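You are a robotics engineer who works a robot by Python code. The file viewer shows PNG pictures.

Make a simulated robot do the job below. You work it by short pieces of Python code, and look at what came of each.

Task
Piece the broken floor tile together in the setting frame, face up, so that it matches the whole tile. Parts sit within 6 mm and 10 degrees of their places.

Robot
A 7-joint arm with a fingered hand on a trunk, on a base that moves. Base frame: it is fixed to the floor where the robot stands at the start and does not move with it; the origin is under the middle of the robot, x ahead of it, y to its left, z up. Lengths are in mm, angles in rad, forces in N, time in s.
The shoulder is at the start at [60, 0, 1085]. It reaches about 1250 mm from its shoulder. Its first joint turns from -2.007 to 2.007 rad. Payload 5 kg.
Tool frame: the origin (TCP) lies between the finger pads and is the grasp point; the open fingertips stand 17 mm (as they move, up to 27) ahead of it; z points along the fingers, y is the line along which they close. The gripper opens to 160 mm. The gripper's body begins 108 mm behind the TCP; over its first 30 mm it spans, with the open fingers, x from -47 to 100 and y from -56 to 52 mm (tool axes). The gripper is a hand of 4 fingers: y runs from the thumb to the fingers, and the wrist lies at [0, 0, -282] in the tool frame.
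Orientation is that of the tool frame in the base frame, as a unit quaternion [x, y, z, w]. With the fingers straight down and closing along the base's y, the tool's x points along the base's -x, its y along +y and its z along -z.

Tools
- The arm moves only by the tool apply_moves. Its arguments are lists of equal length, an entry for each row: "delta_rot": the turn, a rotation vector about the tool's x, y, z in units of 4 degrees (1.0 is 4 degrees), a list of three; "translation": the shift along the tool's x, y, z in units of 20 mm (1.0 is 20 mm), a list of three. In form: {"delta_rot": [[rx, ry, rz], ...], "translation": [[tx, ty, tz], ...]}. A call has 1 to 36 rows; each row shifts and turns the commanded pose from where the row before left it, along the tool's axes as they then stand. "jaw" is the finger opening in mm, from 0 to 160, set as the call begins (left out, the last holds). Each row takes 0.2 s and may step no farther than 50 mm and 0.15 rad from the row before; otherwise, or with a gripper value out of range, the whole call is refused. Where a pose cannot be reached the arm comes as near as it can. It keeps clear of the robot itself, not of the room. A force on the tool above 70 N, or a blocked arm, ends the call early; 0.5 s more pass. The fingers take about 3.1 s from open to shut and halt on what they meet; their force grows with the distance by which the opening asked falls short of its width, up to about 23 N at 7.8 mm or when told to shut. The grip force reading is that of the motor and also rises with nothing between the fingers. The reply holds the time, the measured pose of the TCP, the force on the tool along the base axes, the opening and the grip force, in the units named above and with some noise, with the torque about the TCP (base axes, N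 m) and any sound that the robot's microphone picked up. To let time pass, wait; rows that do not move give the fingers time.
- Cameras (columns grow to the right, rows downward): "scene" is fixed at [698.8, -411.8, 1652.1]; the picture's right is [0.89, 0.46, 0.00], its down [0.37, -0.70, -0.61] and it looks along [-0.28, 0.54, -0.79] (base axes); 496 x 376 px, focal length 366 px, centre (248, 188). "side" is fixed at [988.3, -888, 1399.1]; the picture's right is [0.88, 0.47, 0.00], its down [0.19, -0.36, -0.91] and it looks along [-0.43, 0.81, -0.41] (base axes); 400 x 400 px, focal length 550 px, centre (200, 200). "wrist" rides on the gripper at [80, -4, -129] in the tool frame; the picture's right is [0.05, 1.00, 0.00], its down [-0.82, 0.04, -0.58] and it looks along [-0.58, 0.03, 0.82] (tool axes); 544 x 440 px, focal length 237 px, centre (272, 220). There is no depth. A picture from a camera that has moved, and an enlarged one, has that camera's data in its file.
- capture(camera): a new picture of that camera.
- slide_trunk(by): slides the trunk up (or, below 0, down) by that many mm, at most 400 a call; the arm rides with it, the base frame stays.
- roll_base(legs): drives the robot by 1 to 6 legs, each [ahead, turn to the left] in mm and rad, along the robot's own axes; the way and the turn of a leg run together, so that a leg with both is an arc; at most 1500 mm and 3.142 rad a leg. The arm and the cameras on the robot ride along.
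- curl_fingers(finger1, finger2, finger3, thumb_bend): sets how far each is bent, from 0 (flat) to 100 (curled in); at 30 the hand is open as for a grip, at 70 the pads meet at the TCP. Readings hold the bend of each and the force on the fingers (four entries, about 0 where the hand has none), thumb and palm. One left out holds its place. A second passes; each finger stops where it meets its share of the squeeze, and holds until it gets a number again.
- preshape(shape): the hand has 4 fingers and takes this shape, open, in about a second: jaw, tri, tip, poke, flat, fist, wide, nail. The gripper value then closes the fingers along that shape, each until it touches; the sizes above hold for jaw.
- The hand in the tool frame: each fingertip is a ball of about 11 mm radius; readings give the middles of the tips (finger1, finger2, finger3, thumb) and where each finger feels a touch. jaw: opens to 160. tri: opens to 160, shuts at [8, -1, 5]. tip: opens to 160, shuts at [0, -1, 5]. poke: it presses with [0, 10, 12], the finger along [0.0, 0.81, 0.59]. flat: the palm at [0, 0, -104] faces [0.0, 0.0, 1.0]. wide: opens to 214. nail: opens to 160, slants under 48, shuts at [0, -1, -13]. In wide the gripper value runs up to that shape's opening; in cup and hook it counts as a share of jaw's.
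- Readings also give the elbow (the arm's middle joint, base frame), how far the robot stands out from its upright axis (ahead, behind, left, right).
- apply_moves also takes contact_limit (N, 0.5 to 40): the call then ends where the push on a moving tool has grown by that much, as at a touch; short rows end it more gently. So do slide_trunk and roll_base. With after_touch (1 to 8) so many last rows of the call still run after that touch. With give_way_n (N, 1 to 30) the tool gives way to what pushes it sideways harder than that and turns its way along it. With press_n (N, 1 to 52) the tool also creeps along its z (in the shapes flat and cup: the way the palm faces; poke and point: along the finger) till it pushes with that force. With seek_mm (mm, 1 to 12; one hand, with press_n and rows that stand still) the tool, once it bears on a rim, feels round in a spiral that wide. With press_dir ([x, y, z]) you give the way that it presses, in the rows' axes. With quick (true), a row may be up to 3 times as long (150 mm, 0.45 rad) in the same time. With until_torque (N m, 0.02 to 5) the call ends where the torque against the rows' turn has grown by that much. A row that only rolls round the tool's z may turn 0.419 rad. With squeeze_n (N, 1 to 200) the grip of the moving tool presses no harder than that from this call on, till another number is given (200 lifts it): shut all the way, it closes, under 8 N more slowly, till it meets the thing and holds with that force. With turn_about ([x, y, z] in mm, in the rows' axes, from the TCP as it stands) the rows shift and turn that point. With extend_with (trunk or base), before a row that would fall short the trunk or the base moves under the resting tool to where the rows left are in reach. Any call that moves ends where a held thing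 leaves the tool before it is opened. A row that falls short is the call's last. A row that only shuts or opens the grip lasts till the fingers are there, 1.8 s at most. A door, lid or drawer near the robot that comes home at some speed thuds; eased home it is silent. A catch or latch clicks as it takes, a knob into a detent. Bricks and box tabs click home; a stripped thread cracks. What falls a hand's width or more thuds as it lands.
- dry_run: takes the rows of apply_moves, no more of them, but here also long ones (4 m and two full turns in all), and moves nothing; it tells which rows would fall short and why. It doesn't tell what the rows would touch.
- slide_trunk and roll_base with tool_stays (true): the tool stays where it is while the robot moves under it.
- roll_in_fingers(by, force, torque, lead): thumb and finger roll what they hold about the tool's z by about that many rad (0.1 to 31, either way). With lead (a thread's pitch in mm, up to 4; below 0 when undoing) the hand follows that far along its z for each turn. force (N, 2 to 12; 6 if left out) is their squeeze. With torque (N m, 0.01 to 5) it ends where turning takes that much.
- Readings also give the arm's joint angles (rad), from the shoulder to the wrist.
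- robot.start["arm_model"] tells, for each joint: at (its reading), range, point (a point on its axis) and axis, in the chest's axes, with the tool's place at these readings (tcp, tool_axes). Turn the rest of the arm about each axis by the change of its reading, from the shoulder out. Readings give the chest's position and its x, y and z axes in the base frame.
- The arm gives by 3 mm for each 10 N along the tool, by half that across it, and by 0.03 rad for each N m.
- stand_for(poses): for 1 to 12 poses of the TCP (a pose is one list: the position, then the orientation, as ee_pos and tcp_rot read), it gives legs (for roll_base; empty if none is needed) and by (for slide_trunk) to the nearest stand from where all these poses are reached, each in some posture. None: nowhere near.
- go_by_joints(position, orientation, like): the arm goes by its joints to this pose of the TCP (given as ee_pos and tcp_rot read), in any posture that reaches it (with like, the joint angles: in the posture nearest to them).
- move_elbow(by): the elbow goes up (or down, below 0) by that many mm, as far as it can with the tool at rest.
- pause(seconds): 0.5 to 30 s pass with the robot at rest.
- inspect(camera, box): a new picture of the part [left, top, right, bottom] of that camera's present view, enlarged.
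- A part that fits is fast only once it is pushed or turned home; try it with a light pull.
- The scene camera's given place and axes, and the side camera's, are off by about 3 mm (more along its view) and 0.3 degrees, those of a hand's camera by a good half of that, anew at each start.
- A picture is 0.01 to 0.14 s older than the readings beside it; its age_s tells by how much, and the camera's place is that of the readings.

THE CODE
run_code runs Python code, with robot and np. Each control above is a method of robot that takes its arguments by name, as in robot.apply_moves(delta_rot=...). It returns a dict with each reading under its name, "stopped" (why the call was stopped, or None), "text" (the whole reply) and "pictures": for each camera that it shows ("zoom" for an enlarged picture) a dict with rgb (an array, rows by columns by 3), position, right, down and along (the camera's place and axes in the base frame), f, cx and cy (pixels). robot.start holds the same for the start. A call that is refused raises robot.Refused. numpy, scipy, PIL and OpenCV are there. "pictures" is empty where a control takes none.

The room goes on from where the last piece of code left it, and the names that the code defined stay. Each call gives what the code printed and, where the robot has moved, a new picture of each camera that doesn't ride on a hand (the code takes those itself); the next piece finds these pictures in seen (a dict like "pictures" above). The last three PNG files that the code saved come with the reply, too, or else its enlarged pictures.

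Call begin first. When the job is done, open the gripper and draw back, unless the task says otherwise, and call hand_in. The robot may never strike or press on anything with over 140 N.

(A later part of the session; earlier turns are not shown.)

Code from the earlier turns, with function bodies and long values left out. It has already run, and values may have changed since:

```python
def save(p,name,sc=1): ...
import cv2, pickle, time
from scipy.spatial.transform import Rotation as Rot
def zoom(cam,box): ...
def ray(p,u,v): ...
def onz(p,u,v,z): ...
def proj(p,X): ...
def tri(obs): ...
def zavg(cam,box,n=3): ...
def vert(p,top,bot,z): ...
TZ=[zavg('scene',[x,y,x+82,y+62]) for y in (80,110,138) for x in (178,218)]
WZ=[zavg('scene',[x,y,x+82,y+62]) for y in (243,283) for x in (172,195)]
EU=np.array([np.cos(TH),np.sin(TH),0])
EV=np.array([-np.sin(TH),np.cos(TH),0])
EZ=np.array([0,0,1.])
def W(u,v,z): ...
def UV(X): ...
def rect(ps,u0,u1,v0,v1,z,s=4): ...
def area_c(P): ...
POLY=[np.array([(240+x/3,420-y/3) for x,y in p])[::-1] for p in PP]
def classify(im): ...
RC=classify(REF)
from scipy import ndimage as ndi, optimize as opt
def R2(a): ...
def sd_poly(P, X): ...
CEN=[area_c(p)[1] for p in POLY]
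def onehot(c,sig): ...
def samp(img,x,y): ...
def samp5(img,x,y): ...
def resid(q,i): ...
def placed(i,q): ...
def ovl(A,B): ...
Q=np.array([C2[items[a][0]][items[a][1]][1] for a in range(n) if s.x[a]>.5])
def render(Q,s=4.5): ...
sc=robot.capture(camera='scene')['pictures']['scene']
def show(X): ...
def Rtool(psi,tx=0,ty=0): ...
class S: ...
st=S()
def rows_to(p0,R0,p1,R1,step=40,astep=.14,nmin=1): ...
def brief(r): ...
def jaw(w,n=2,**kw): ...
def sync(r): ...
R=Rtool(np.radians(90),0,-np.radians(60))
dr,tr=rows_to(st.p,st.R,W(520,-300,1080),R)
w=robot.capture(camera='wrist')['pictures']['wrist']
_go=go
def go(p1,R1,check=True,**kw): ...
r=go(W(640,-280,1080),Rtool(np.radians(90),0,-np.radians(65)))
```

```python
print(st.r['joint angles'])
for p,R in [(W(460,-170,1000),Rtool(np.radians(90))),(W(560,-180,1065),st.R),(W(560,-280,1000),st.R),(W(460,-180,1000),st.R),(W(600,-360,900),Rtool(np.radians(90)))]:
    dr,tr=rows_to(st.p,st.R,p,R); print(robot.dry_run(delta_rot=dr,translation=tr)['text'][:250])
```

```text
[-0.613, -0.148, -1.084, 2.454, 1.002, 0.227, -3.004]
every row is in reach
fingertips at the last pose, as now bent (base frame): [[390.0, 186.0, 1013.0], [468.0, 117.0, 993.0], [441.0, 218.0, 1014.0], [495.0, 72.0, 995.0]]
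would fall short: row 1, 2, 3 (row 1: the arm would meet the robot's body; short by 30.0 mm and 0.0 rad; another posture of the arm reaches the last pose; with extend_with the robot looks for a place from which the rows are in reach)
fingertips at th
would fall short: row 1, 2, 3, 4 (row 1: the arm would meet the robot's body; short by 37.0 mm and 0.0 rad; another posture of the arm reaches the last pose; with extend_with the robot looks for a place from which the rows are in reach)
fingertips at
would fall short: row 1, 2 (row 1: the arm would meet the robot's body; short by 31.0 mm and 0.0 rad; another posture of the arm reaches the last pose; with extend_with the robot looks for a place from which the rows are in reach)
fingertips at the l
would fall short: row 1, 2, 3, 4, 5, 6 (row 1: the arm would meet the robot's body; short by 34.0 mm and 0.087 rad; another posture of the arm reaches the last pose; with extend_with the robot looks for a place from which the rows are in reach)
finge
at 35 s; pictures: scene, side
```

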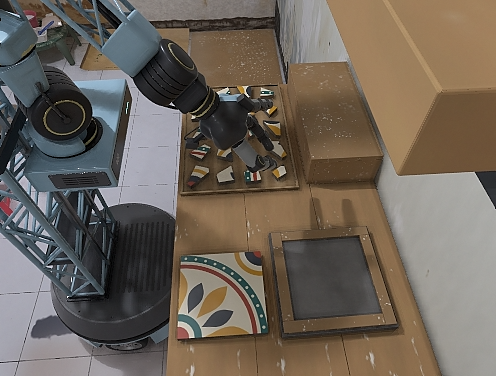

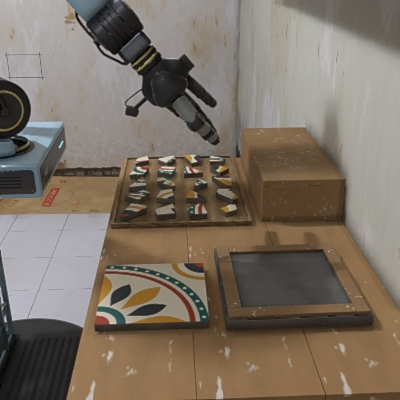

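```python
r=go(W(460,-170,1000),Rtool(np.radians(90))); print(brief(r),r['joint angles'])
r=go(W(460,-120,1000),Rtool(np.radians(10))); print(brief(r),r['joint angles'])
r=go(W(480,-200,1080),Rtool(np.radians(10),0,-np.radians(75))); print(brief(r),r['joint angles'])
w=robot.capture(camera='wrist')['pictures']['wrist']; save(w,'a.png',2)
```

```text
uvz [ 459.9 -171.   997.9] psi 90.1 tilt 0.3 F [-1.2, -0.7, -0.7] open 30.0 gf 0.0 stop None [-0.407, 0.316, -0.864, 2.101, 0.318, 0.853, -2.211]
uvz [ 460.9 -119.8  999.7] psi 9.9 tilt 0.1 F [0.7, 0.1, -0.2] open 30.0 gf 0.0 stop None [-0.663, 0.346, -1.054, 2.133, 0.393, 0.869, -0.791]
uvz [ 481.6 -202.5 1078.8] psi 9.8 tilt 75.1 F [0.0, -0.4, -0.5] open 30.0 gf 0.0 stop None [-0.653, 0.414, -0.586, 2.3, -1.388, 1.117, 1.042]
at 44 s; pictures: scene, side, a.png
```

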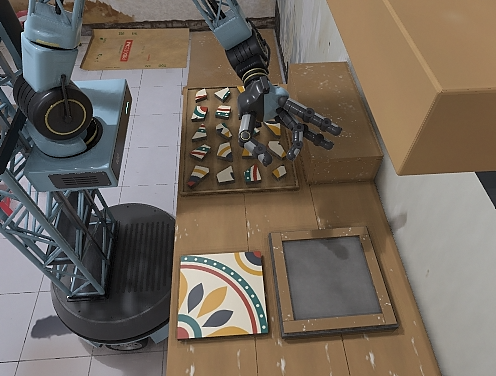

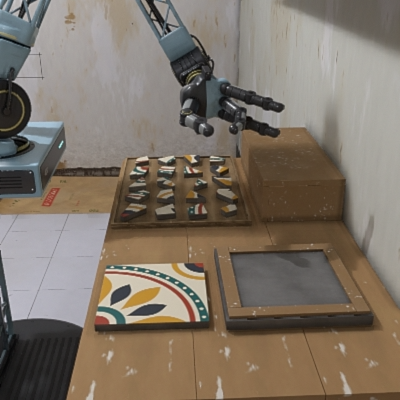

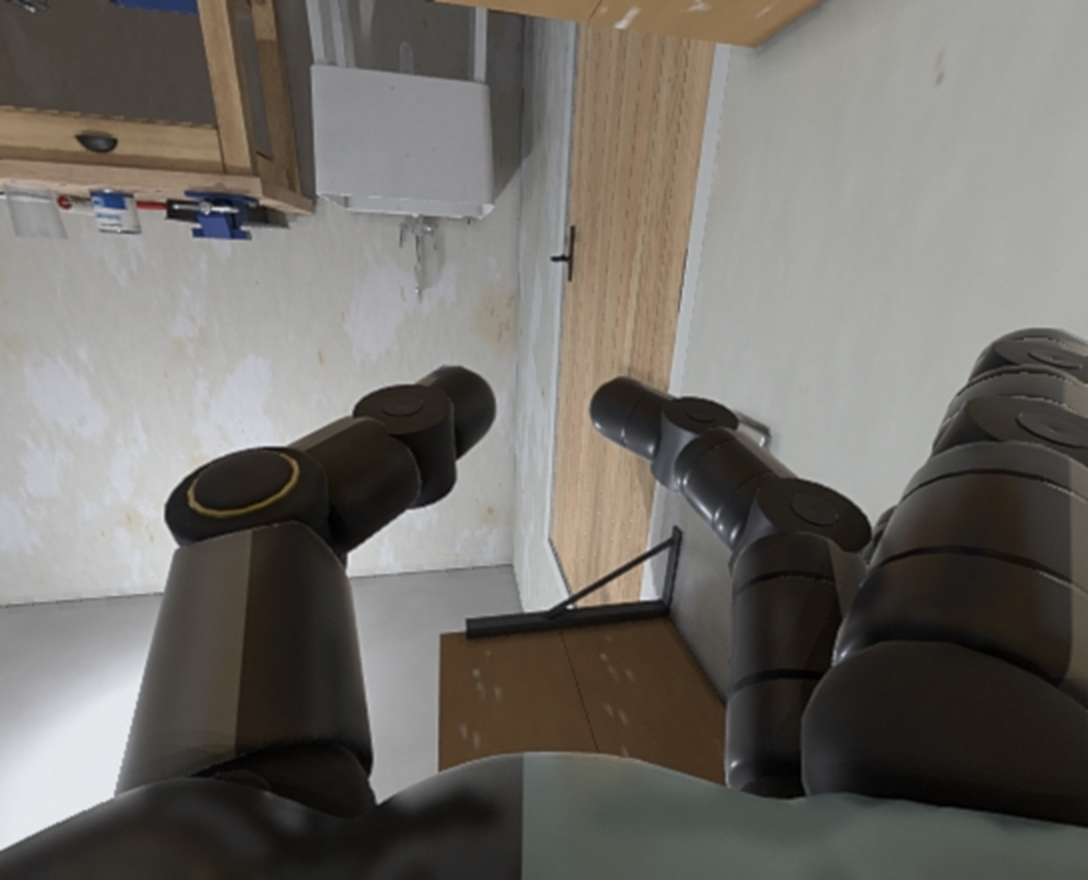

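```python
X,e=tri([(sc,398,175),(w,440/2,633/2)]);print(show(X),e)
def onu(p,a,b,u):
    o,d=ray(p,a,b); return o+d*(u-o@EU)/(d@EU)
print(show(onu(w,668/2,615/2,803)),show(onu(w,677/2,527/2,803)),show(onu(w,726/2,705/2,803)))
r=go(W(460,-120,1000),Rtool(np.radians(10))); print(brief(r),r['joint angles'],r['elbow'])
```

```text
[ 425. -656. 1574.] [array([ 0.5, -1.2]), array([-0. , -0.1])]
[ 803. -652. 1582.] [ 803. -669. 1421.] [ 803. -472. 1577.]
uvz [ 458.9 -120.4 1000.9] psi 10.2 tilt 0.2 F [-0.4, 0.8, -0.1] open 30.0 gf 0.1 stop None [-0.08, 0.206, -0.361, 2.131, 0.096, 0.819, -0.513] [98.2, 57.0, 1564.7]
at 47 s; pictures: scene, side
```

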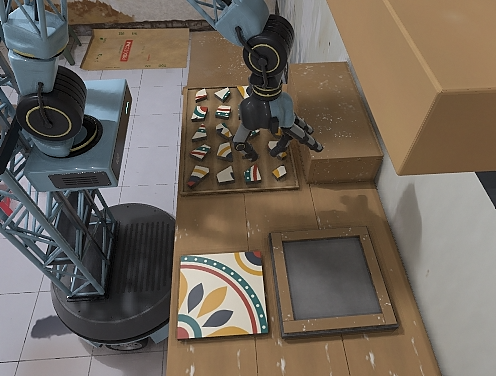

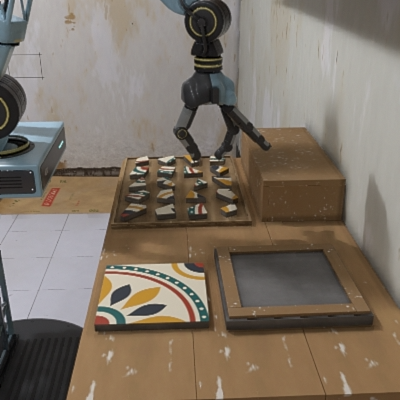

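```python
lib=r'''
def sample_img(p,X):
    P=(proj(p,X)-0.5); h,w=p['rgb'].shape[:2]
    if 'f32' not in p: p['f32']=p['rgb'].astype(np.float32)
    sh=P.shape[:-1]; P2=P.reshape(sh[0],-1,2).astype(np.float32)
    v=cv2.remap(p['f32'],P2[...,0],P2[...,1],cv2.INTER_LINEAR,borderMode=cv2.BORDER_REPLICATE).reshape(sh+(3,))
    ok=(P[...,0]>1)&(P[...,0]<w-2)&(P[...,1]>1)&(P[...,1]<h-2)
    return v,ok
def cls_of(c):
    return classify(c)
def find_edges(p,X,N,Tn,cin,cout,rng):
    """offset (mm along N) of the colour edge at model points X; cin/cout: class inside/outside (-1 unknown)"""
    dist=np.median(np.linalg.norm(X-p['position'],axis=1)); px=dist/p['f']
    dt=max(px*0.5,0.08); sig=max(px*0.9,0.18); side=max(2.6*sig,0.7)
    m=int(np.ceil((rng+side)/dt))+1; t=np.arange(-m,m+1)*dt
    S=X[:,None,None]+t[None,:,None,None]*N[:,None,None]+np.array([-.35,0,.35])[None,None,:,None]*Tn[:,None,None]
    v,ok=sample_img(p,S); v=v.mean(2); ok=ok.all((1,2))
    g=np.linalg.norm(ndi.gaussian_filter1d(v,sig/dt,axis=1,order=1),axis=2)*sig/dt*2.5
    vs=ndi.gaussian_filter1d(v,sig/dt*.6,axis=1); k=int(round(side/dt))
    C=classify(vs); br=vs.max(2)
    C=np.where((C==0)&(br<62),5,C)
    good=np.zeros(g.shape,bool)
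    a=C[:,:-2*k]; b=C[:,2*k:]
    good[:,k:-k]=((a==cin[:,None])|(cin[:,None]<0))&((b==cout[:,None])|(cout[:,None]<0))
    # a cream inside must be brighter than what is outside
    good[:,k:-k]&=~((cin[:,None]==0)&(br[:,:-2*k]<br[:,2*k:]))
    pk=np.zeros(g.shape,bool); pk[:,1:-1]=(g[:,1:-1]>=g[:,:-2])&(g[:,1:-1]>g[:,2:])
    sc=np.where(pk&good&(np.abs(t)<=rng),np.minimum(g,90)/(1+(t/rng)**2),0)
    j=np.clip(sc.argmax(1),1,len(t)-2); ii=np.arange(len(X))
    g0,g1,g2=g[ii,j-1],g[ii,j],g[ii,j+1]
    off=t[j]+dt*np.clip(.5*(g0-g2)/np.minimum(g0-2*g1+g2,-1e-6),-1,1)
    valid=ok&(sc.max(1)>0)&(g1>14)
    return off,valid,g1
'''
exec(lib)
# pattern contour points in tile coords
RCs=cv2.medianBlur(RC.astype(np.uint8),7)
pts=[];nrm=[];cl=[]
for k in (1,2,3,4):
    m=cv2.GaussianBlur((RCs==k).astype(np.float32),(0,0),1.5)
    cs,_=cv2.findContours((m>.5).astype(np.uint8),cv2.RETR_LIST,cv2.CHAIN_APPROX_NONE)
    for c in cs:
        c=c[:,0].astype(float)
        if len(c)<50: continue
        c=ndi.gaussian_filter1d(c,3,axis=0,mode='wrap'); P=np.stack([(c[:,0]+.5)/4,200-(c[:,1]+.5)/4],1)
        d=np.roll(P,-2,0)-np.roll(P,2,0); d/=np.linalg.norm(d,axis=1)[:,None]; n=np.stack([d[:,1],-d[:,0]],1)
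        turn=np.abs(np.cross(np.roll(d,-4,0),np.roll(d,4,0)))
        def cat(Y): return RCs[np.clip(((200-Y[:,1])*4).astype(int),0,799),np.clip((Y[:,0]*4).astype(int),0,799)]
        if (cat(P-n*.9)==k).mean()<.5: n=-n
        ci=cat(P-n*1.0);co=cat(P+n*1.2);ci2=cat(P-n*1.8);co2=cat(P+n*2.0)
        keep=(ci==k)&(co!=k)&(ci2==ci)&(co2==co)&(P.min(1)>1.5)&(P.max(1)<198.5)&(turn<.7)&(np.arange(len(P))%3==0)&((co==0)|(co>k))
        pts.append(P[keep]);nrm.append(n[keep]);cl.append(np.stack([ci,co],1)[keep])
EP=np.vstack(pts);EN=np.vstack(nrm);EC=np.vstack(cl).astype(int);print(EP.shape)
def poly_pts(P,step=0.8,trim=1.5):
    a=[];b=[];e=[]
    for k in range(len(P)):
        A,B=P[k],P[(k+1)%len(P)];L=np.linalg.norm(B-A);d=(B-A)/L
        s=np.arange(trim,L-trim,step); a.append(A+s[:,None]*d); b.append(np.tile([d[1],-d[0]],(len(s),1))); e.append(np.full(len(s),k))
    return np.vstack(a),np.vstack(b),np.concatenate(e)
def cat(Y): return RCs[np.clip(((200-Y[:,1])*4).astype(int),0,799),np.clip((Y[:,0]*4).astype(int),0,799)].astype(int)
SQ=np.array([(0,0),(200,0),(200,200),(0,200.)])
# homography tile -> UV plane at z=816
Hm=cv2.getPerspectiveTransform(np.float32([(0,200),(200,200),(200,0),(0,0)]),np.float32([(230+x/4,-270-y/4) for x,y in [(47,46),(848,49),(845,852),(43,848)]]))
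def hap(H,P): Y=np.c_[P,np.ones(len(P))]@H.T; return Y[:,:2]/Y[:,2:]
def lift(P,z): return P[:,:1]*EU+P[:,1:]*EV+z*EZ
def meas(ps,P,Nn,ci,co,z,rng):
    acc=np.zeros(len(P));n=np.zeros(len(P))
    for p in ps:
        o,ok,g=find_edges(p,lift(P,z),lift(Nn,0),lift(np.c_[-Nn[:,1],Nn[:,0]],0),ci,co,rng); acc+=o*ok;n+=ok
    return acc/np.maximum(n,1),n>0
bp,bn,be=poly_pts(SQ)
o,ok=meas(WZ,hap(Hm,bp),bn,cat(bp-bn*1.2),-np.ones(len(bp),int),816,1.2)
for k in range(4): m=ok&(be==k); print(k,m.sum(),np.median(o[m]).round(2),o[m].std().round(2))
o,ok=meas(WZ,hap(Hm,EP),EN,EC[:,0],EC[:,1],816,1.2); print(ok.mean(),o[ok].mean(),o[ok].std())
E2=EP+EN*o[:,None]
for c,rs in (((0,0),(26,38,54,166,176,184,200)),((200,200),(18,40,54,66))):
    rr=np.linalg.norm(E2-c,axis=1); rad=np.abs(((E2-c)*EN).sum(1)/rr)>.995
    print([(r,np.median(rr[ok&rad&(abs(rr-r)<1.2)]).round(2),rr[ok&rad&(abs(rr-r)<1.2)].std().round(2)) for r in rs])
```

```text
(3034, 2)
0 243 0.04 0.17
1 243 -0.17 0.18
2 242 -0.15 0.17
3 244 -0.01 0.25
0.9996704021094265 0.14533115667435006 0.2071910526455184
[(26, np.float64(25.89), np.float64(0.13)), (38, np.float64(37.86), np.float64(0.13)), (54, np.float64(53.91), np.float64(0.14)), (166, np.float64(165.88), np.float64(0.1)), (176, np.float64(175.9), np.float64(0.09)), (184, np.float64(184.02), np.float64(0.04)), (200, np.float64(199.93), np.float64(0.05))]
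[(18, np.float64(18.12), np.float64(0.08)), (40, np.float64(40.21), np.float64(0.13)), (54, np.float64(54.24), np.float64(0.14)), (66, np.float64(66.33), np.float64(0.07))]
at 47 s; pictures: none, as the robot has not moved
```

```python
CIRC=[((0,0),r) for r in (26,38,54,166,176,184,200)]+[((200,200),r) for r in (18,40,54,66)]+[((192*np.cos(a),192*np.sin(a)),3.8) for a in np.radians(3.75+7.5*np.arange(12))]
cid=-np.ones(len(EP),int)
for j,(c,r) in enumerate(CIRC):
    rr=np.linalg.norm(E2-c,axis=1); rad=np.abs(((E2-c)*EN).sum(1)/rr)>.95
    cid[rad&(abs(rr-r)<.9)&((EC[:,0]==3) if r<4 else True)&(cid<0)]=j
# petal points that accidentally match rings
cid[(cid>=0)&(cid<7)&((EC[:,0]==1)|(EC[:,0]==4))]=-1
Yuv=hap(Hm,E2); CC=np.array([c for c,r in CIRC]);CR=np.array([r for c,r in CIRC],float); m=(cid>=0)&ok
def hres(h):
    Hh=np.eye(3)+np.r_[h[:8],0].reshape(3,3)*[[1e-2,1e-2,1],[1e-2,1e-2,1],[1e-4,1e-4,0]]
    Z=hap(Hh,E2[m]); r=CR[cid[m]].copy(); r[r<4]=h[8]
    return np.linalg.norm(Z-CC[cid[m]],axis=1)-r
s=opt.least_squares(hres,np.r_[np.zeros(8),3.8],loss='soft_l1',f_scale=.1); print(s.x.round(3),hres(s.x).std())
Hh=np.eye(3)+np.r_[s.x[:8],0].reshape(3,3)*[[1e-2,1e-2,1],[1e-2,1e-2,1],[1e-4,1e-4,0]]
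CR[CR<4]=s.x[8]
E3=hap(Hh,E2); Hm2=Hm@np.linalg.inv(Hh)
for j in np.where(cid>=0)[0]:
    d=E3[j]-CC[cid[j]]; d/=np.linalg.norm(d); E3[j]=CC[cid[j]]+d*CR[cid[j]]; EN[j]=d*np.sign(d@EN[j])
EP=E3[ok];EN=EN[ok];EC=EC[ok]
print('tile corners uv',hap(Hm2,SQ).round(2))
o,ok=meas(WZ,hap(Hm2,bp),bn,cat(bp-bn*1.2),-np.ones(len(bp),int),816,1.2)
for k in range(4): m=ok&(be==k); print(k,m.sum(),np.median(o[m]).round(2),o[m].std().round(2))
# shards: polygons in tile coords (TP), tray pose (tile->uv): uv = R(a)(P-c)+t
TP=[placed(i,Q[i]) for i in range(20)]
POSE=[np.r_[CEN[i],-Q[i][2]] for i in range(20)]; TC0=[Q[i][:2].copy() for i in range(20)]
def line_int(l1,l2): return np.linalg.solve(np.array([l1[:2],l2[:2]]),[l1[2],l2[2]])
for i in range(20):
    Puv=POLY[i].copy()
    for it in range(3):
        b,n,e=poly_pts(Puv,.5,1.2); Lt=(b-n*1.3-POSE[i][:2])@R2(POSE[i][2])+TC0[i]
        o,ok=meas(TZ,b,n,cat(Lt),-np.ones(len(b),int),822,1.5 if it==0 else .8); Y=b+n*o[:,None]; Ls=[];sd_=[]
        for k in range(len(Puv)):
            mm=ok&(e==k)
            if mm.sum()<5: Y0=b[e==k]; print('weak',i,k)
            else: Y0=Y[mm]
            vx,vy,x0,y0=cv2.fitLine(np.float32(Y0),cv2.DIST_HUBER,0.15,1e-3,1e-4).ravel(); nn=np.array([vy,-vx],float); nn*=np.sign(nn@n[e==k][0]); Ls.append(np.r_[nn,nn@[x0,y0]]); sd_.append(np.std(Y0@nn))
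        Puv=np.array([line_int(Ls[k-1],Ls[k]) for k in range(len(Ls))])
    POLY[i]=Puv
    for it in range(4):
        Pt=(Puv-POSE[i][:2])@R2(POSE[i][2])+TC0[i]; m=sd_poly(Pt,EP)<-1.2
        L=(EP[m]-TC0[i])@R2(POSE[i][2]).T; n=EN[m]@R2(POSE[i][2]).T
        o,ok=meas(TZ,L+POSE[i][:2],n,EC[m,0],EC[m,1],822,1.2)
        J=np.c_[n,n[:,1]*L[:,0]-n[:,0]*L[:,1]][ok]; wt=1/np.sqrt(1+(o[ok]/.25)**2)
        d=np.linalg.solve((J*wt[:,None]).T@J+np.diag([.02,.02,10]),(J*wt[:,None]).T@o[ok]); POSE[i]=POSE[i]+d
    TP[i]=(Puv-POSE[i][:2])@R2(POSE[i][2])+TC0[i]
    print(i,ok.sum(),m.sum(),o[ok].std().round(2),np.round(sd_,2),TP[i].round(1).tolist())
```

```text
[-0.259  0.149 -0.066 -0.144 -0.007  0.272 -0.152  0.062  3.685] 0.08838066529247988
tile corners uv [[ 240.82 -482.27]
 [ 441.23 -482.98]
 [ 441.93 -282.58]
 [ 241.52 -281.51]]
0 244 -0.08 0.21
1 244 -0.13 0.19
2 243 0.02 0.21
3 242 -0.11 0.23
0 69 69 0.1 [0.1  0.1  0.09 0.11] [[94.5, 105.0], [127.6, 130.1], [85.9, 147.8], [60.4, 115.6]]
1 83 83 0.07 [0.1  0.09 0.17 0.04] [[199.5, 130.6], [150.3, 124.6], [171.7, 81.3], [199.6, 72.6]]
2 161 161 0.03 [0.06 0.17 0.14 0.09] [[0.3, 56.2], [27.3, 63.8], [49.5, 117.9], [0.3, 132.7]]
3 152 155 0.12 [0.19 0.07 0.11 0.05] [[86.3, 148.2], [128.5, 131.0], [140.8, 140.8], [117.7, 187.8]]
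4 179 181 0.08 [0.17 0.13 0.15 0.07] [[41.7, 66.9], [0.8, 55.8], [0.7, 0.6], [41.5, 0.2]]
5 251 251 0.1 [0.09 0.09 0.09 0.1 ] [[200.3, 0.6], [199.4, 46.6], [146.9, 40.2], [149.6, 0.4]]
6 181 181 0.08 [0.15 0.13 0.1 ] [[141.4, 140.0], [96.4, 104.6], [170.0, 81.6]]
7 93 93 0.03 [0.13 0.03 0.1  0.03] [[95.2, 53.4], [72.8, 0.5], [120.0, 0.6], [111.8, 47.0]]
8 112 112 0.11 [0.04 0.11 0.1  0.11] [[125.7, 199.8], [77.2, 199.7], [71.8, 148.9], [78.3, 139.6]]
9 160 160 0.06 [0.11 0.06 0.04 0.08 0.15] [[71.9, 0.1], [80.8, 21.8], [54.8, 70.6], [42.8, 67.3], [42.5, 0.8]]
10 103 103 0.05 [0.13 0.02 0.11] [[70.9, 150.6], [75.9, 199.4], [37.4, 199.3]]
11 119 119 0.04 [0.03 0.07 0.03 0.12] [[107.5, 85.7], [112.9, 98.3], [50.8, 117.4], [29.4, 64.6]]
12 206 207 0.07 [0.11 0.06 0.02 0.17] [[143.4, 89.3], [146.7, 41.5], [199.3, 48.1], [199.5, 71.6]]
13 160 161 0.06 [0.2  0.12 0.22 0.06] [[199.4, 131.6], [199.6, 182.8], [136.8, 151.5], [149.0, 125.8]]
14 75 75 0.04 [0.11 0.1  0.02] [[55.5, 70.6], [81.2, 23.6], [106.2, 84.3]]
15 58 59 0.05 [0.1  0.01 0.12 0.02 0.15] [[64.1, 158.2], [0.4, 153.0], [0.3, 134.5], [59.6, 115.8], [77.6, 138.3]]
16 153 154 0.16 [0.05 0.14 0.02 0.02 0.06] [[199.6, 184.7], [199.7, 199.4], [127.3, 200.2], [118.5, 189.6], [135.9, 152.9]]
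17 42 42 0.05 [0.12 0.03 0.14 0.1 ] [[142.2, 89.4], [112.8, 98.4], [95.5, 55.3], [146.4, 35.4]]
18 267 268 0.11 [0.13 0.22 0.06 0.14] [[35.8, 199.3], [0.3, 199.5], [0.5, 153.9], [63.5, 159.2]]
19 45 46 0.02 [0.02 0.03 0.02 0.04] [[121.3, 0.5], [148.6, 0.4], [146.3, 33.7], [113.3, 46.7]]
at 47 s; pictures: none, as the robot has not moved
```

```python
LINES=[np.array(l,float) for l in [(0,-1,0),(1,0,200),(0,1,200),(-1,0,0)]]; ASG={}
ed=[(np.linalg.norm(TP[i][(k+1)%len(TP[i])]-TP[i][k]),i,k) for i in range(20) for k in range(len(TP[i]))]
for L,i,k in sorted(ed,reverse=True):
    A,B=TP[i][k],TP[i][(k+1)%len(TP[i])]; d=(B-A)/L; n=np.array([d[1],-d[0]]); best=None
    for j,l in enumerate(LINES):
        s=np.sign(l[:2]@n); e=max(abs(s*(l[:2]@A-l[2])+.5),abs(s*(l[:2]@B-l[2])+.5))
        if abs(l[:2]@n)>np.cos(np.radians(4)) and e<1.8 and (best is None or e<best[0]): best=(e,j,s)
    if best is None: LINES.append(np.r_[n,n@A+.5]); ASG[i,k]=(len(LINES)-1,1.)
    else: ASG[i,k]=best[1:]
print(len(LINES)-4); 
for j in range(len(LINES)): print(j,[(i,int(s)) for (i,k),(jj,s) in ASG.items() if jj==j])
nl=len(LINES)-4
def unpack(x):
    Ls=LINES[:4]+[np.array([np.cos(x[2*j]),np.sin(x[2*j]),x[2*j+1]]) for j in range(nl)]
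    return Ls,x[2*nl:2*nl+60].reshape(20,3),x[-3],x[-2:]
def adj(i,q,sc_):
    c=TP[i].mean(0); P=(TP[i]-c)@R2(POSE[i][2]).T*(1+sc_*.01)
    return P@R2(q[2]*.02-POSE[i][2]).T+c+q[:2]
def bres(x):
    Ls,q,dl,sc_=unpack(x); r=[]
    for i in range(20):
        P=adj(i,q[i],sc_)
        for k in range(len(P)):
            j,s=ASG[i,k]; l=Ls[j]
            r+=[(s*(l[:2]@V-l[2])+dl)/.15 for V in (P[k],P[(k+1)%len(P)])]
    return np.r_[r,q.ravel()/.35,sc_/.3]
x0=np.r_[np.ravel([(np.arctan2(l[1],l[0]),l[2]) for l in LINES[4:]]),np.zeros(60),.5,0,0]
s=opt.least_squares(bres,x0,loss='soft_l1'); Ls,q,dl,sc_=unpack(s.x); print(dl,sc_,np.abs(q).max(0),np.std(s.fun[:-62])*.15,np.abs(s.fun[:-62]).max()*.15)
fz=[zavg('scene',[x,y,x+82,y+62]) for y in (222,275) for x in (275,312)]
save(rect(fz,470,730,-495,-235,830,4),'a.png')
```

```text
19
0 [(5, 1), (7, 1), (4, 1), (9, 1), (19, 1)]
1 [(1, 1), (13, 1), (5, 1), (12, 1), (16, 1)]
2 [(16, 1), (8, 1), (10, 1), (18, 1)]
3 [(2, 1), (4, 1), (18, 1), (15, 1)]
4 [(11, 1), (14, -1), (4, -1), (2, 1), (9, -1)]
5 [(6, 1), (11, -1), (15, 1), (12, -1), (2, -1), (0, 1), (17, -1), (1, 1)]
6 [(8, 1), (3, -1), (0, -1), (15, 1), (16, -1)]
7 [(16, 1), (13, -1)]
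8 [(4, 1), (9, -1)]
9 [(14, 1), (7, -1), (17, -1), (9, 1), (11, 1)]
10 [(6, 1), (3, 1), (1, -1), (16, -1), (13, -1)]
11 [(15, 1), (18, -1)]
12 [(10, 1), (18, -1), (15, -1), (8, 1)]
13 [(2, 1), (11, -1)]
14 [(6, 1), (0, -1), (3, -1)]
15 [(9, 1), (14, -1)]
16 [(17, 1), (19, -1), (7, -1)]
17 [(17, 1), (12, -1), (5, -1), (19, 1)]
18 [(12, 1), (5, -1)]
19 [(8, 1), (10, -1)]
20 [(13, 1), (1, -1)]
21 [(7, 1), (19, -1)]
22 [(3, 1), (0, -1)]
0.6314203583281871 [-0.19891787 -0.74401747] [0.44539171 0.39632227 0.57999802] 0.10705784944277905 0.711767416742264
at 47 s; pictures: a.png
```

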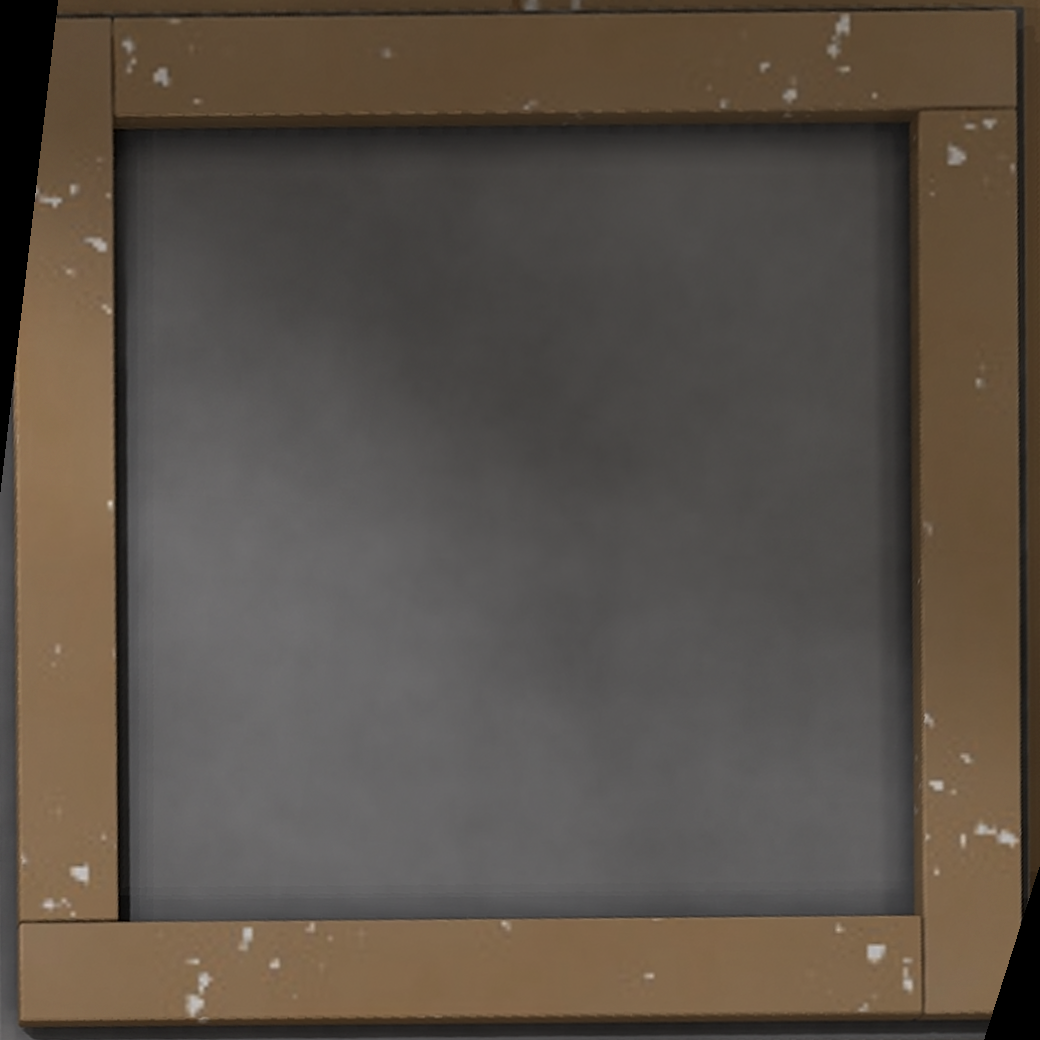

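```python
DL=0.6
TPI=[]
for i in range(20):
    ls=[]
    for k in range(len(TP[i])):
        j,s_=ASG[i,k]; l=Ls[j]*s_; ls.append(np.r_[l[:2],l[2]-DL])
    TPI.append(np.array([line_int(ls[k-1],ls[k]) for k in range(len(ls))]))
TCN=np.array([area_c(P)[1] for P in TPI]); LP=[P-c for P,c in zip(TPI,TCN)]
def make_model(P,c):
    b,n,e=poly_pts(P,.7,1.5); ci=cat(b-n*1.0); k=(ci==cat(b-n*.3))&(ci==cat(b-n*2.0))
    m=sd_poly(P,EP)<-1.3
    return dict(P=np.vstack([b[k],EP[m]])-c,N=np.vstack([n[k],EN[m]]),ci=np.r_[ci[k],EC[m,0]],co=np.r_[-np.ones(k.sum(),int),EC[m,1]],e=np.r_[e[k],-np.ones(m.sum(),int)],poly=P-c)
MOD=[make_model(TPI[i],TCN[i]) for i in range(20)]
MREF=make_model(SQ,np.array([100,100.]))
for k in ('P','N','ci','co','e'): MREF[k]=MREF[k][::3]
RUV=np.stack([EU,EV,EZ],1)
def Rz(a): return Rot.from_rotvec([0,0,a]).as_matrix()
def pose3(u,v,z,a): return (RUV@Rz(a),W(u,v,z))
def p3(pose):
    R,t=pose; M=RUV.T@R; return np.r_[UV(t),t[2],np.degrees(np.arctan2(M[1,0]-M[0,1],M[0,0]+M[1,1])),np.degrees(M[:2,2])]
def fit(model,ps,pose,dof=3,rngs=(3,2,1,.6,.5),prior=None,mask=None):
    R,t=pose; R=R.copy();t=t.copy(); R0,t0=R.copy(),t.copy()
    P3=np.c_[model['P'],np.zeros(len(model['P']))];N3=np.c_[model['N'],np.zeros(len(P3))]
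    if prior is None: prior=[20,20,20 if dof==6 else 1e-4]+[.3 if dof==6 else 1e-6]*2+[.5]
    Wp=np.diag(1/np.array(prior,float)**2)
    for rng in rngs:
        X=P3@R.T+t;N=N3@R.T;Tn=np.cross(R[:,2],N);J=[];b=[];oks=[];offs=[]
        for p in ps:
            o,ok,g=find_edges(p,X,N,Tn,model['ci'],model['co'],rng)
            if mask is not None: ok&=mask(p,X)
            m=np.cross(X-p['position'],Tn); m/=np.linalg.norm(m,axis=1)[:,None]
            J.append(np.c_[m,np.cross(X-t,m)][ok]); b.append((o*(m*N).sum(1))[ok]); oks.append(ok); offs.append(o)
        J=np.vstack(J);b=np.concatenate(b)
        if len(b)<8: return (R,t),dict(n=len(b),rms=9,frac=0,sd=np.ones(6)*9,oks=oks,offs=offs)
        e0=np.r_[t0-t,Rot.from_matrix(R0@R.T).as_rotvec()]; d=np.zeros(6)
        for c in np.geomspace(rng*.7,max(rng*.15,.12),6):
            wt=1/(1+((b-J@d)/c)**2)**2/.3**2
            A=(J*wt[:,None]).T@J+Wp; d=np.linalg.solve(A,(J*wt[:,None]).T@b+Wp@e0)
        t=t+d[:3]; R=Rot.from_rotvec(d[3:]).as_matrix()@R
    res=b-J@d; inl=np.abs(res)<.3
    return (R,t),dict(n=int(inl.sum()),rms=float(res[inl].std()) if inl.any() else 9,frac=inl.sum()/len(P3)/len(ps),sd=np.sqrt(np.diag(np.linalg.inv(A))),oks=oks,offs=offs)
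def draw(p,items,sc=1):
    im=cv2.resize(p['rgb'],None,fx=sc,fy=sc,interpolation=cv2.INTER_CUBIC)
    for poly,(R,t),col in items:
        P=proj(p,np.c_[poly,np.zeros(len(poly))]@R.T+t)*sc-.5
        cv2.polylines(im,[np.int32(np.round(np.clip(P,-1e4,1e4)*16))],True,col,1,cv2.LINE_AA,4)
    return im
TRAY=[]
for i in range(20):
    c=(TCN[i]-TC0[i])@R2(POSE[i][2]).T+POSE[i][:2]
    po,inf=fit(MOD[i],TZ,pose3(*c,822,POSE[i][2]),rngs=(1.5,1,.6)); TRAY.append(po); print(i,p3(po)[:4].round(1),inf['n'],round(inf['rms'],2))
REFP,inf=fit(MREF,WZ,pose3(341.4,-382.3,816,np.radians(-.2)),dof=6); print(p3(REFP).round(2),inf['rms'])
r=go(W(340,-380,930),Rtool(np.radians(10))); r=jaw(100,4); r=robot.pause(seconds=1); print(brief(r),r['joint angles'])
w=robot.capture(camera='wrist')['pictures']['wrist']
po,inf=fit(MREF,[w],REFP,dof=6,rngs=(6,5,3,2,1,1)); print(p3(po).round(2),inf['n'],inf['rms'],inf['sd'])
save(draw(w,[(MREF['poly'],po,(255,0,255)),(MREF['poly'],REFP,(0,255,0))],2),'a.png')
```

```text
0 [ 288.6  348.3  822.  -131.7] 262 0.09
1 [367.6 347.4 822.  121.1] 578 0.07
2 [447.1 352.6 822.   17.7] 828 0.13
3 [519.6 341.1 822.   30.9] 335 0.09
4 [284.3 251.  822.  166.7] 713 0.1
5 [ 365.1  253.2  822.  -109. ] 1299 0.09
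6 [434.9 244.4 822.  150.6] 1345 0.09
7 [521.5 255.9 822.   49.1] 392 0.09
8 [ 288.6  154.4  822.  -167.4] 711 0.12
9 [ 362.6  161.6  822.  -161.2] 1375 0.09
10 [457.9 147.9 822.  -50. ] 1126 0.07
11 [528.6 164.4 822.  -78.2] 736 0.1
12 [289.7  69.9 822.   51.8] 836 0.09
13 [ 364.8   67.9  822.  -110.9] 1337 0.1
14 [438.4  58.7 822.   58.5] 1149 0.08
15 [526.3  65.6 822.  124.2] 591 0.1
16 [ 281.6  -22.2  822.  -136.3] 537 0.09
17 [364.1 -30.8 822.  120.3] 604 0.12
18 [442.1 -32.4 822.   94.3] 1203 0.11
19 [523.9 -28.2 822.  -62.8] 339 0.05
[ 3.4151e+02 -3.8299e+02  8.1763e+02 -2.0000e-01  1.0000e-01 -1.4000e-01] 0.07704665396510965
uvz [ 339.2 -382.3  927.4] psi 10.1 tilt 0.1 F [-0.2, 0.0, -0.1] open 97.3 gf 0.0 stop None [0.44, 0.372, -0.428, 2.117, 0.236, 0.695, -1.196]
[ 3.3856e+02 -3.8350e+02  8.1856e+02 -3.8000e-01 -7.0000e-02 -1.6000e-01] 971 0.10698308087505243 [0.02911055 0.02060049 0.05133344 0.00077248 0.00082935 0.00026914]
at 52 s; pictures: scene, side, a.png
```

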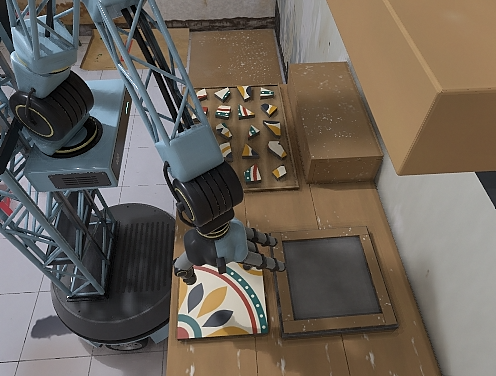

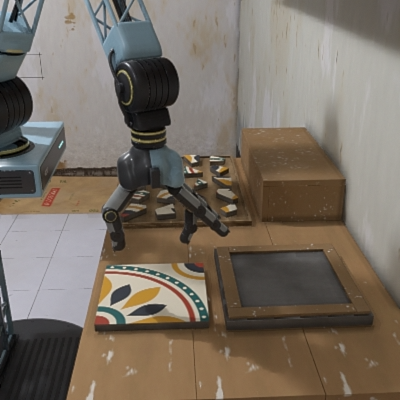

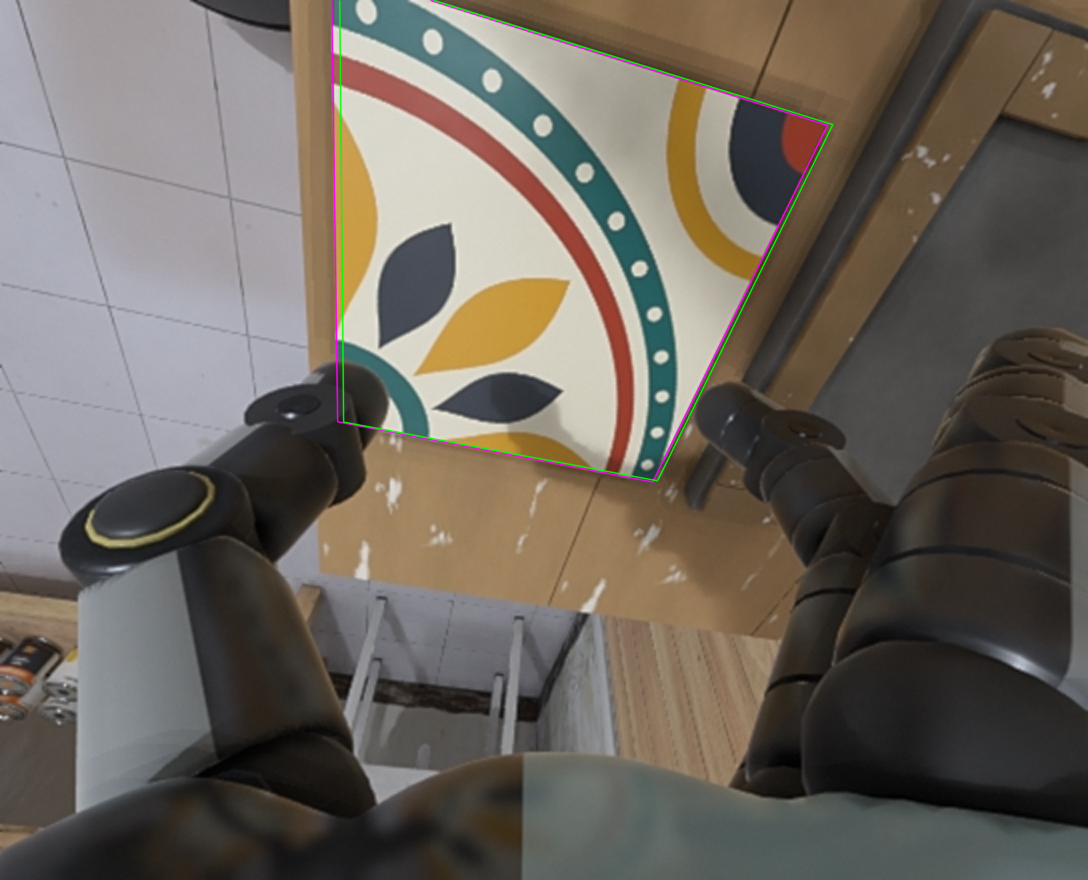

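```python
np.set_printoptions(suppress=True,linewidth=170)
def rd(): 
    r=robot.pause(seconds=.5); st.r=r; return r
def tool(r): return Rot.from_quat(r['tcp_rot']).as_matrix(),np.array(r['ee_pos'],float)
CAL=[]
def calshot():
    r=rd(); w=robot.capture(camera='wrist')['pictures']['wrist']
    po,inf=fit(MREF,[w],REFP,dof=6,rngs=(6,6,5,3,2,1,.7)); Rt,pt=tool(r)
    Rc=np.stack([w['right'],w['down'],w['along']],1); w.pop('f32',0)
    CAL.append((r,w,po)); print(p3(po).round(2),inf['n'],round(inf['rms'],2),'| err',np.r_[UV(pt-st.p),(pt-st.p)[2]].round(1),np.degrees(Rot.from_matrix(st.R.T@Rt).as_rotvec()).round(2),'cam',(Rt.T@(w['position']-pt)).round(1),r['joint angles'][-1])
for ps,z in [(10,930),(10,880),(60,880),(110,880),(130,900),(-30,900),(-80,880),(-130,880),(-170,900)]:
    if ps==-30: go(W(340,-380,z),Rtool(np.radians(50)))
    try: r=go(W(340,-380,z),Rtool(np.radians(ps))); calshot()
    except RuntimeError as e: print(ps,e)
```

```text
[ 338.53 -383.49  818.56   -0.38   -0.1    -0.17] 966 0.11 | err [-0.8 -2.3 -2.6] [ 0.1  -0.05 -0.14] cam [  79.6   -2.6 -128.2] -1.196
[ 338.14 -384.25  818.11   -0.35   -0.01   -0.01] 923 0.11 | err [ 0.1 -2.4 -3.2] [ 0.1  -0.05 -0.14] cam [  79.2   -5.  -128.1] -1.258
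[ 336.87 -383.83  817.13   -0.31   -0.09   -0.08] 952 0.12 | err [ 0.2 -0.2 -1.1] [0.   0.   0.11] cam [  80.5   -4.9 -126.5] -1.957
[ 337.16 -384.64  819.55   -0.33   -0.16   -0.05] 934 0.12 | err [-0.7 -0.7 -1.8] [0.1  0.05 0.01] cam [  81.    -4.5 -129.1] -2.838
130 would fall short: row 2, 3 (row 2: the arm would meet the robot's body; short by 3.0 mm and 0.052 rad; another posture of the arm reaches the last pose; with extend_with the robot looks for a place from which the rows are in reach)
fingertips at the last pose, as now bent (base frame): [[362.0, -135.0, 912.0], [432.0, -127.0, 891.0], [380.0, -78.0, 913.0], [548.0, -165.0, 895.0]]
[ 339.38 -383.59  819.68   -0.38   -0.03   -0.2 ] 987 0.11 | err [-0.1 -0.3 -0.7] [-0.24  0.08  0.06] cam [  80.3   -2.9 -128.2] -0.789
[ 339.4  -385.59  818.37   -0.33    0.09   -0.07] 1011 0.12 | err [ 0.3  0.4 -1.2] [-0.04  0.11  0.02] cam [  80.4   -3.1 -127.4] -0.098
[ 337.33 -385.68  819.44   -0.39    0.2    -0.1 ] 969 0.11 | err [ 0.5  0.3 -1.3] [ 0.01  0.11 -0.02] cam [  79.6   -2.5 -128.5] 0.634
[ 338.46 -384.88  818.65   -0.33    0.07   -0.02] 984 0.11 | err [ 0.2  0.5 -1.9] [0.15 0.06 0.12] cam [  80.8   -4.2 -128.2] 1.265
at 70 s; pictures: scene, side
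```

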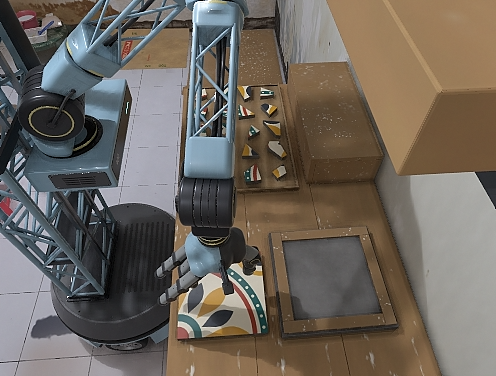

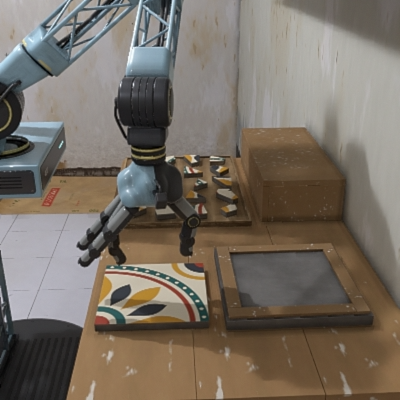

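```python
def camR(w): 
    U,_,Vt=np.linalg.svd(np.stack([w['right'],w['down'],w['along']],1)); return U@Vt
def in_cam(w,po): Rc=camR(w); return Rc.T@po[0],Rc.T@(po[1]-w['position'])
def solve_he(CAL):
    Rt,pt=tool(CAL[0][0]); Rtc0=Rt.T@camR(CAL[0][1])
    def res(x):
        Rtc=Rot.from_rotvec(x[:3]).as_matrix()@Rtc0; o=[]
        for r,w,po in CAL:
            Rt,pt=tool(r); Ro,to=in_cam(w,po)
            o+=list(pt+Rt@(x[3:6]+Rtc@to)-x[6:9])+list(Rot.from_matrix(Rt@Rtc@Ro@(RUV@Rz(x[9])).T).as_rotvec()*200)
        return np.r_[o,(x[5]+128.2)*1]
    s=opt.least_squares(res,np.r_[0,0,0,80,-4,-128,REFP[1],0]); print(s.fun[:-1].reshape(-1,6).round(2))
    return Rot.from_rotvec(s.x[:3]).as_matrix()@Rtc0,s.x[3:6],(RUV@Rz(s.x[9]),s.x[6:9])
RTC,PTC,REFW=solve_he(CAL); print(RTC.round(4),PTC.round(2),p3(REFW).round(2))
def setcam(w,Rt,pt):
    w=dict(w); Rc=Rt@RTC; w['position']=pt+Rt@PTC; w['right'],w['down'],w['along']=Rc.T; return w
def vis_tool(r):
    w=robot.capture(camera='wrist')['pictures']['wrist']; Rt,pt=tool(r); w=setcam(w,Rt,pt)
    po,inf=fit(MREF,[w],REFW,dof=6,rngs=(4,3,2,1,.7,.5)); D=REFW[0]@po[0].T
    return D@Rt,REFW[1]+D@(pt-po[1])
r=go(W(340,-380,870),Rtool(np.radians(-60)))
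for d in [(0,0,0),(0,0,0),(.3,0,0),(.3,0,0),(.3,0,0),(-.3,0,0),(-.3,0,0),(0,.5,0),(0,.5,0),(0,-.5,0),(0,-.5,0),(0,0,-1),(0,0,-5),(0,0,-5),(0,0,5),(0,0,5)]:
    r=go(st.p+W(*d),st.R,check=False,hold=1); Rv,pv=vis_tool(r); pt=np.array(r['ee_pos'])
    print(np.r_[UV(st.p),st.p[2]].round(2),'read',np.r_[UV(pt-st.p),(pt-st.p)[2]].round(2),'vis',np.r_[UV(pv-st.p),(pv-st.p)[2]].round(2),np.degrees(Rot.from_matrix(st.R.T@Rv).as_rotvec()).round(2))
```

```text
[[-1.17 -0.53 -0.27  0.55  0.2  -0.16]
 [ 0.66  0.65 -0.71  0.21  0.2  -0.17]
 [-0.08  0.46  0.    0.57 -0.21  0.41]
 [ 0.36 -0.47 -0.4  -0.22 -0.36  0.09]
 [ 0.1  -0.17  0.96  0.53 -0.21  0.15]
 [ 0.2  -0.38  0.31  0.41  0.34  0.1 ]
 [ 0.2  -0.07  0.24  0.13  0.68 -0.33]
 [-0.27  0.53 -0.14  0.12  0.47 -0.09]]
[[-0.1489 -0.8082 -0.5698]
 [ 0.9888 -0.1216 -0.086 ]
 [ 0.0002 -0.5762  0.8173]] [  78.68   11.75 -128.2 ] [ 337.43 -383.48  818.83  -11.91    0.      0.  ]
[ 340. -380.  870.] read [ 0.69 -1.36 -1.6 ] vis [-0.53 -0.04 -2.04] [-0.08  0.13  0.05]
[ 340. -380.  870.] read [ 0.69 -1.36 -1.6 ] vis [-0.52 -0.04 -2.04] [-0.08  0.13  0.07]
[ 340.3 -380.   870. ] read [ 0.56  0.06 -2.7 ] vis [ 0.3  -0.45 -2.13] [-0.12  0.14  0.09]
[ 340.6 -380.   870. ] read [ 0.03  0.08 -2.7 ] vis [-0.09 -0.37 -2.15] [-0.1   0.13  0.08]
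[ 340.9 -380.   870. ] read [ 1.19 -0.23 -1.4 ] vis [-0.39 -0.48 -1.25] [-0.12  0.13  0.09]
[ 340.6 -380.   870. ] read [ 1.49 -0.23 -1.5 ] vis [-0.03 -0.44 -1.26] [-0.11  0.14  0.08]
[ 340.3 -380.   870. ] read [ 1.84 -0.14 -1.5 ] vis [ 0.26 -0.4  -1.27] [-0.12  0.13  0.08]
[ 340.3 -379.5  870. ] read [ 0.92 -0.43 -0.6 ] vis [ 0.55  0.15 -1.44] [-0.12  0.14  0.08]
[ 340.3 -379.   870. ] read [ 1.   -0.98 -0.6 ] vis [ 0.58 -0.48 -1.43] [-0.11  0.14  0.08]
[ 340.3 -379.5  870. ] read [ 0.95 -0.56 -0.6 ] vis [ 0.59 -0.   -1.41] [-0.11  0.13  0.07]
[ 340.3 -380.   870. ] read [ 2.05 -1.33 -2.6 ] vis [ 0.42 -0.71 -1.53] [-0.11  0.12  0.07]
[ 340.3 -380.   869. ] read [ 0.11 -0.48 -1.1 ] vis [-0.46 -0.18 -1.65] [-0.07  0.14  0.07]
[ 340.3 -380.   864. ] read [-0.44 -0.03 -0.7 ] vis [ 0.03 -0.19 -0.7 ] [-0.08  0.16  0.05]
[ 340.3 -380.   859. ] read [-0.01  0.29 -0.9 ] vis [-0.05 -0.45 -1.24] [-0.08  0.11  0.08]
[ 340.3 -380.   864. ] read [-0.6  -0.87 -0.4 ] vis [-0.69 -0.13 -1.58] [-0.09  0.17  0.08]
[ 340.3 -380.   869. ] read [-0.11 -1.41 -2.1 ] vis [-0.83  0.02 -1.46] [-0.13  0.11  0.1 ]
at 82 s; pictures: scene, side
```

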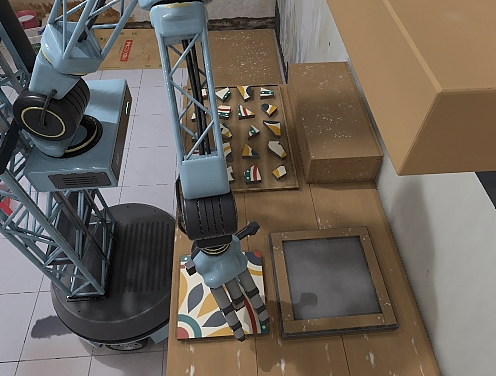

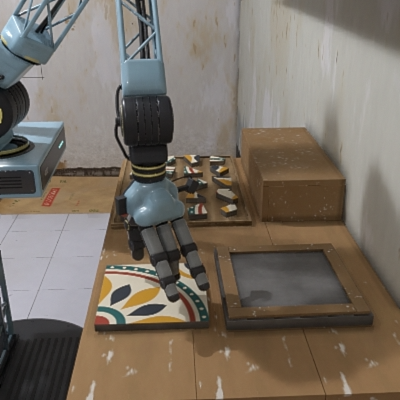

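```python
for u,v,z,ps in [(380,-340,890,-60),(300,-420,890,-60),(310,-340,890,0),(380,-410,890,0),(380,-380,900,50),(310,-420,900,50)]:
    r=go(W(u,v,z),Rtool(np.radians(ps))); calshot()
RTC,PTC,REFW=solve_he(CAL); print(RTC.round(4),PTC.round(2),p3(REFW).round(2))
print(np.mean([tool(r)[0].T@camR(w) for r,w,_ in CAL],0).round(4))
```

```text
[ 338.5  -385.03  818.88   -0.42    0.01   -0.1 ] 899 0.12 | err [ 0.4 -0.4 -1.4] [0.04 0.16 0.01] cam [  79.    -3.2 -127.7] -0.267
[ 338.94 -383.91  819.63   -0.38    0.02    0.11] 989 0.1 | err [ 0.4 -0.9 -0.4] [0.04 0.16 0.01] cam [  80.4   -4.1 -129.2] -0.473
[ 339.31 -383.97  819.4    -0.33   -0.12    0.1 ] 955 0.12 | err [-0.3  1.6 -1.3] [-0.14  0.21  0.01] cam [  79.6   -2.9 -128.2] -1.222
[ 338.15 -383.93  818.88   -0.48    0.04   -0.14] 836 0.12 | err [-0.6 -0.4 -0.1] [-0.14  0.21  0.01] cam [  81.1   -3.9 -126.5] -1.213
[ 338.25 -384.25  818.81   -0.38    0.02   -0.17] 912 0.12 | err [ 0.1  0.5 -2.6] [ 0.01  0.11 -0.02] cam [  79.9   -4.7 -129.3] -1.887
[ 336.9  -384.29  817.68   -0.38   -0.02   -0.15] 916 0.11 | err [-0.1 -0.1 -1.1] [-0.11  0.12 -0.02] cam [  81.2   -5.4 -126. ] -2.04
[[-1.44 -0.7  -0.37  0.37  0.21 -0.19]
 [ 0.2   0.7  -0.81  0.03  0.14 -0.19]
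 [-0.24  0.62 -0.1   0.63 -0.33  0.38]
 [ 0.07 -0.21 -0.51  0.01 -0.45  0.06]
 [ 0.21 -0.13  0.87  0.17 -0.2   0.12]
 [ 0.46 -0.33  0.22  0.09  0.53  0.08]
 [ 0.28 -0.14  0.14 -0.08  0.93 -0.36]
 [-0.39  0.46 -0.24  0.08  0.6  -0.11]
 [ 0.3   0.52  0.3   0.41  0.22  0.17]
 [ 0.17 -0.11 -0.34 -0.31  0.19  0.28]
 [-0.86  0.12 -0.04  0.2   0.1   0.05]
 [ 0.25 -1.09  1.56  0.32  0.76 -0.09]
 [ 0.24  0.28 -1.36  0.23  0.56 -0.13]
 [ 0.75  0.02  0.7   0.37  0.46 -0.1 ]]
[[ 0.0475 -0.8157 -0.5765]
 [ 0.9989  0.0389  0.0273]
 [ 0.0002 -0.5772  0.8166]] [  79.69   -3.76 -128.2 ] [ 338.14 -384.02  819.02   -0.62    0.      0.  ]
[[ 0.0518 -0.8155 -0.5764]
 [ 0.9987  0.0421  0.0302]
 [-0.0004 -0.5772  0.8166]]
at 93 s; pictures: scene, side
```

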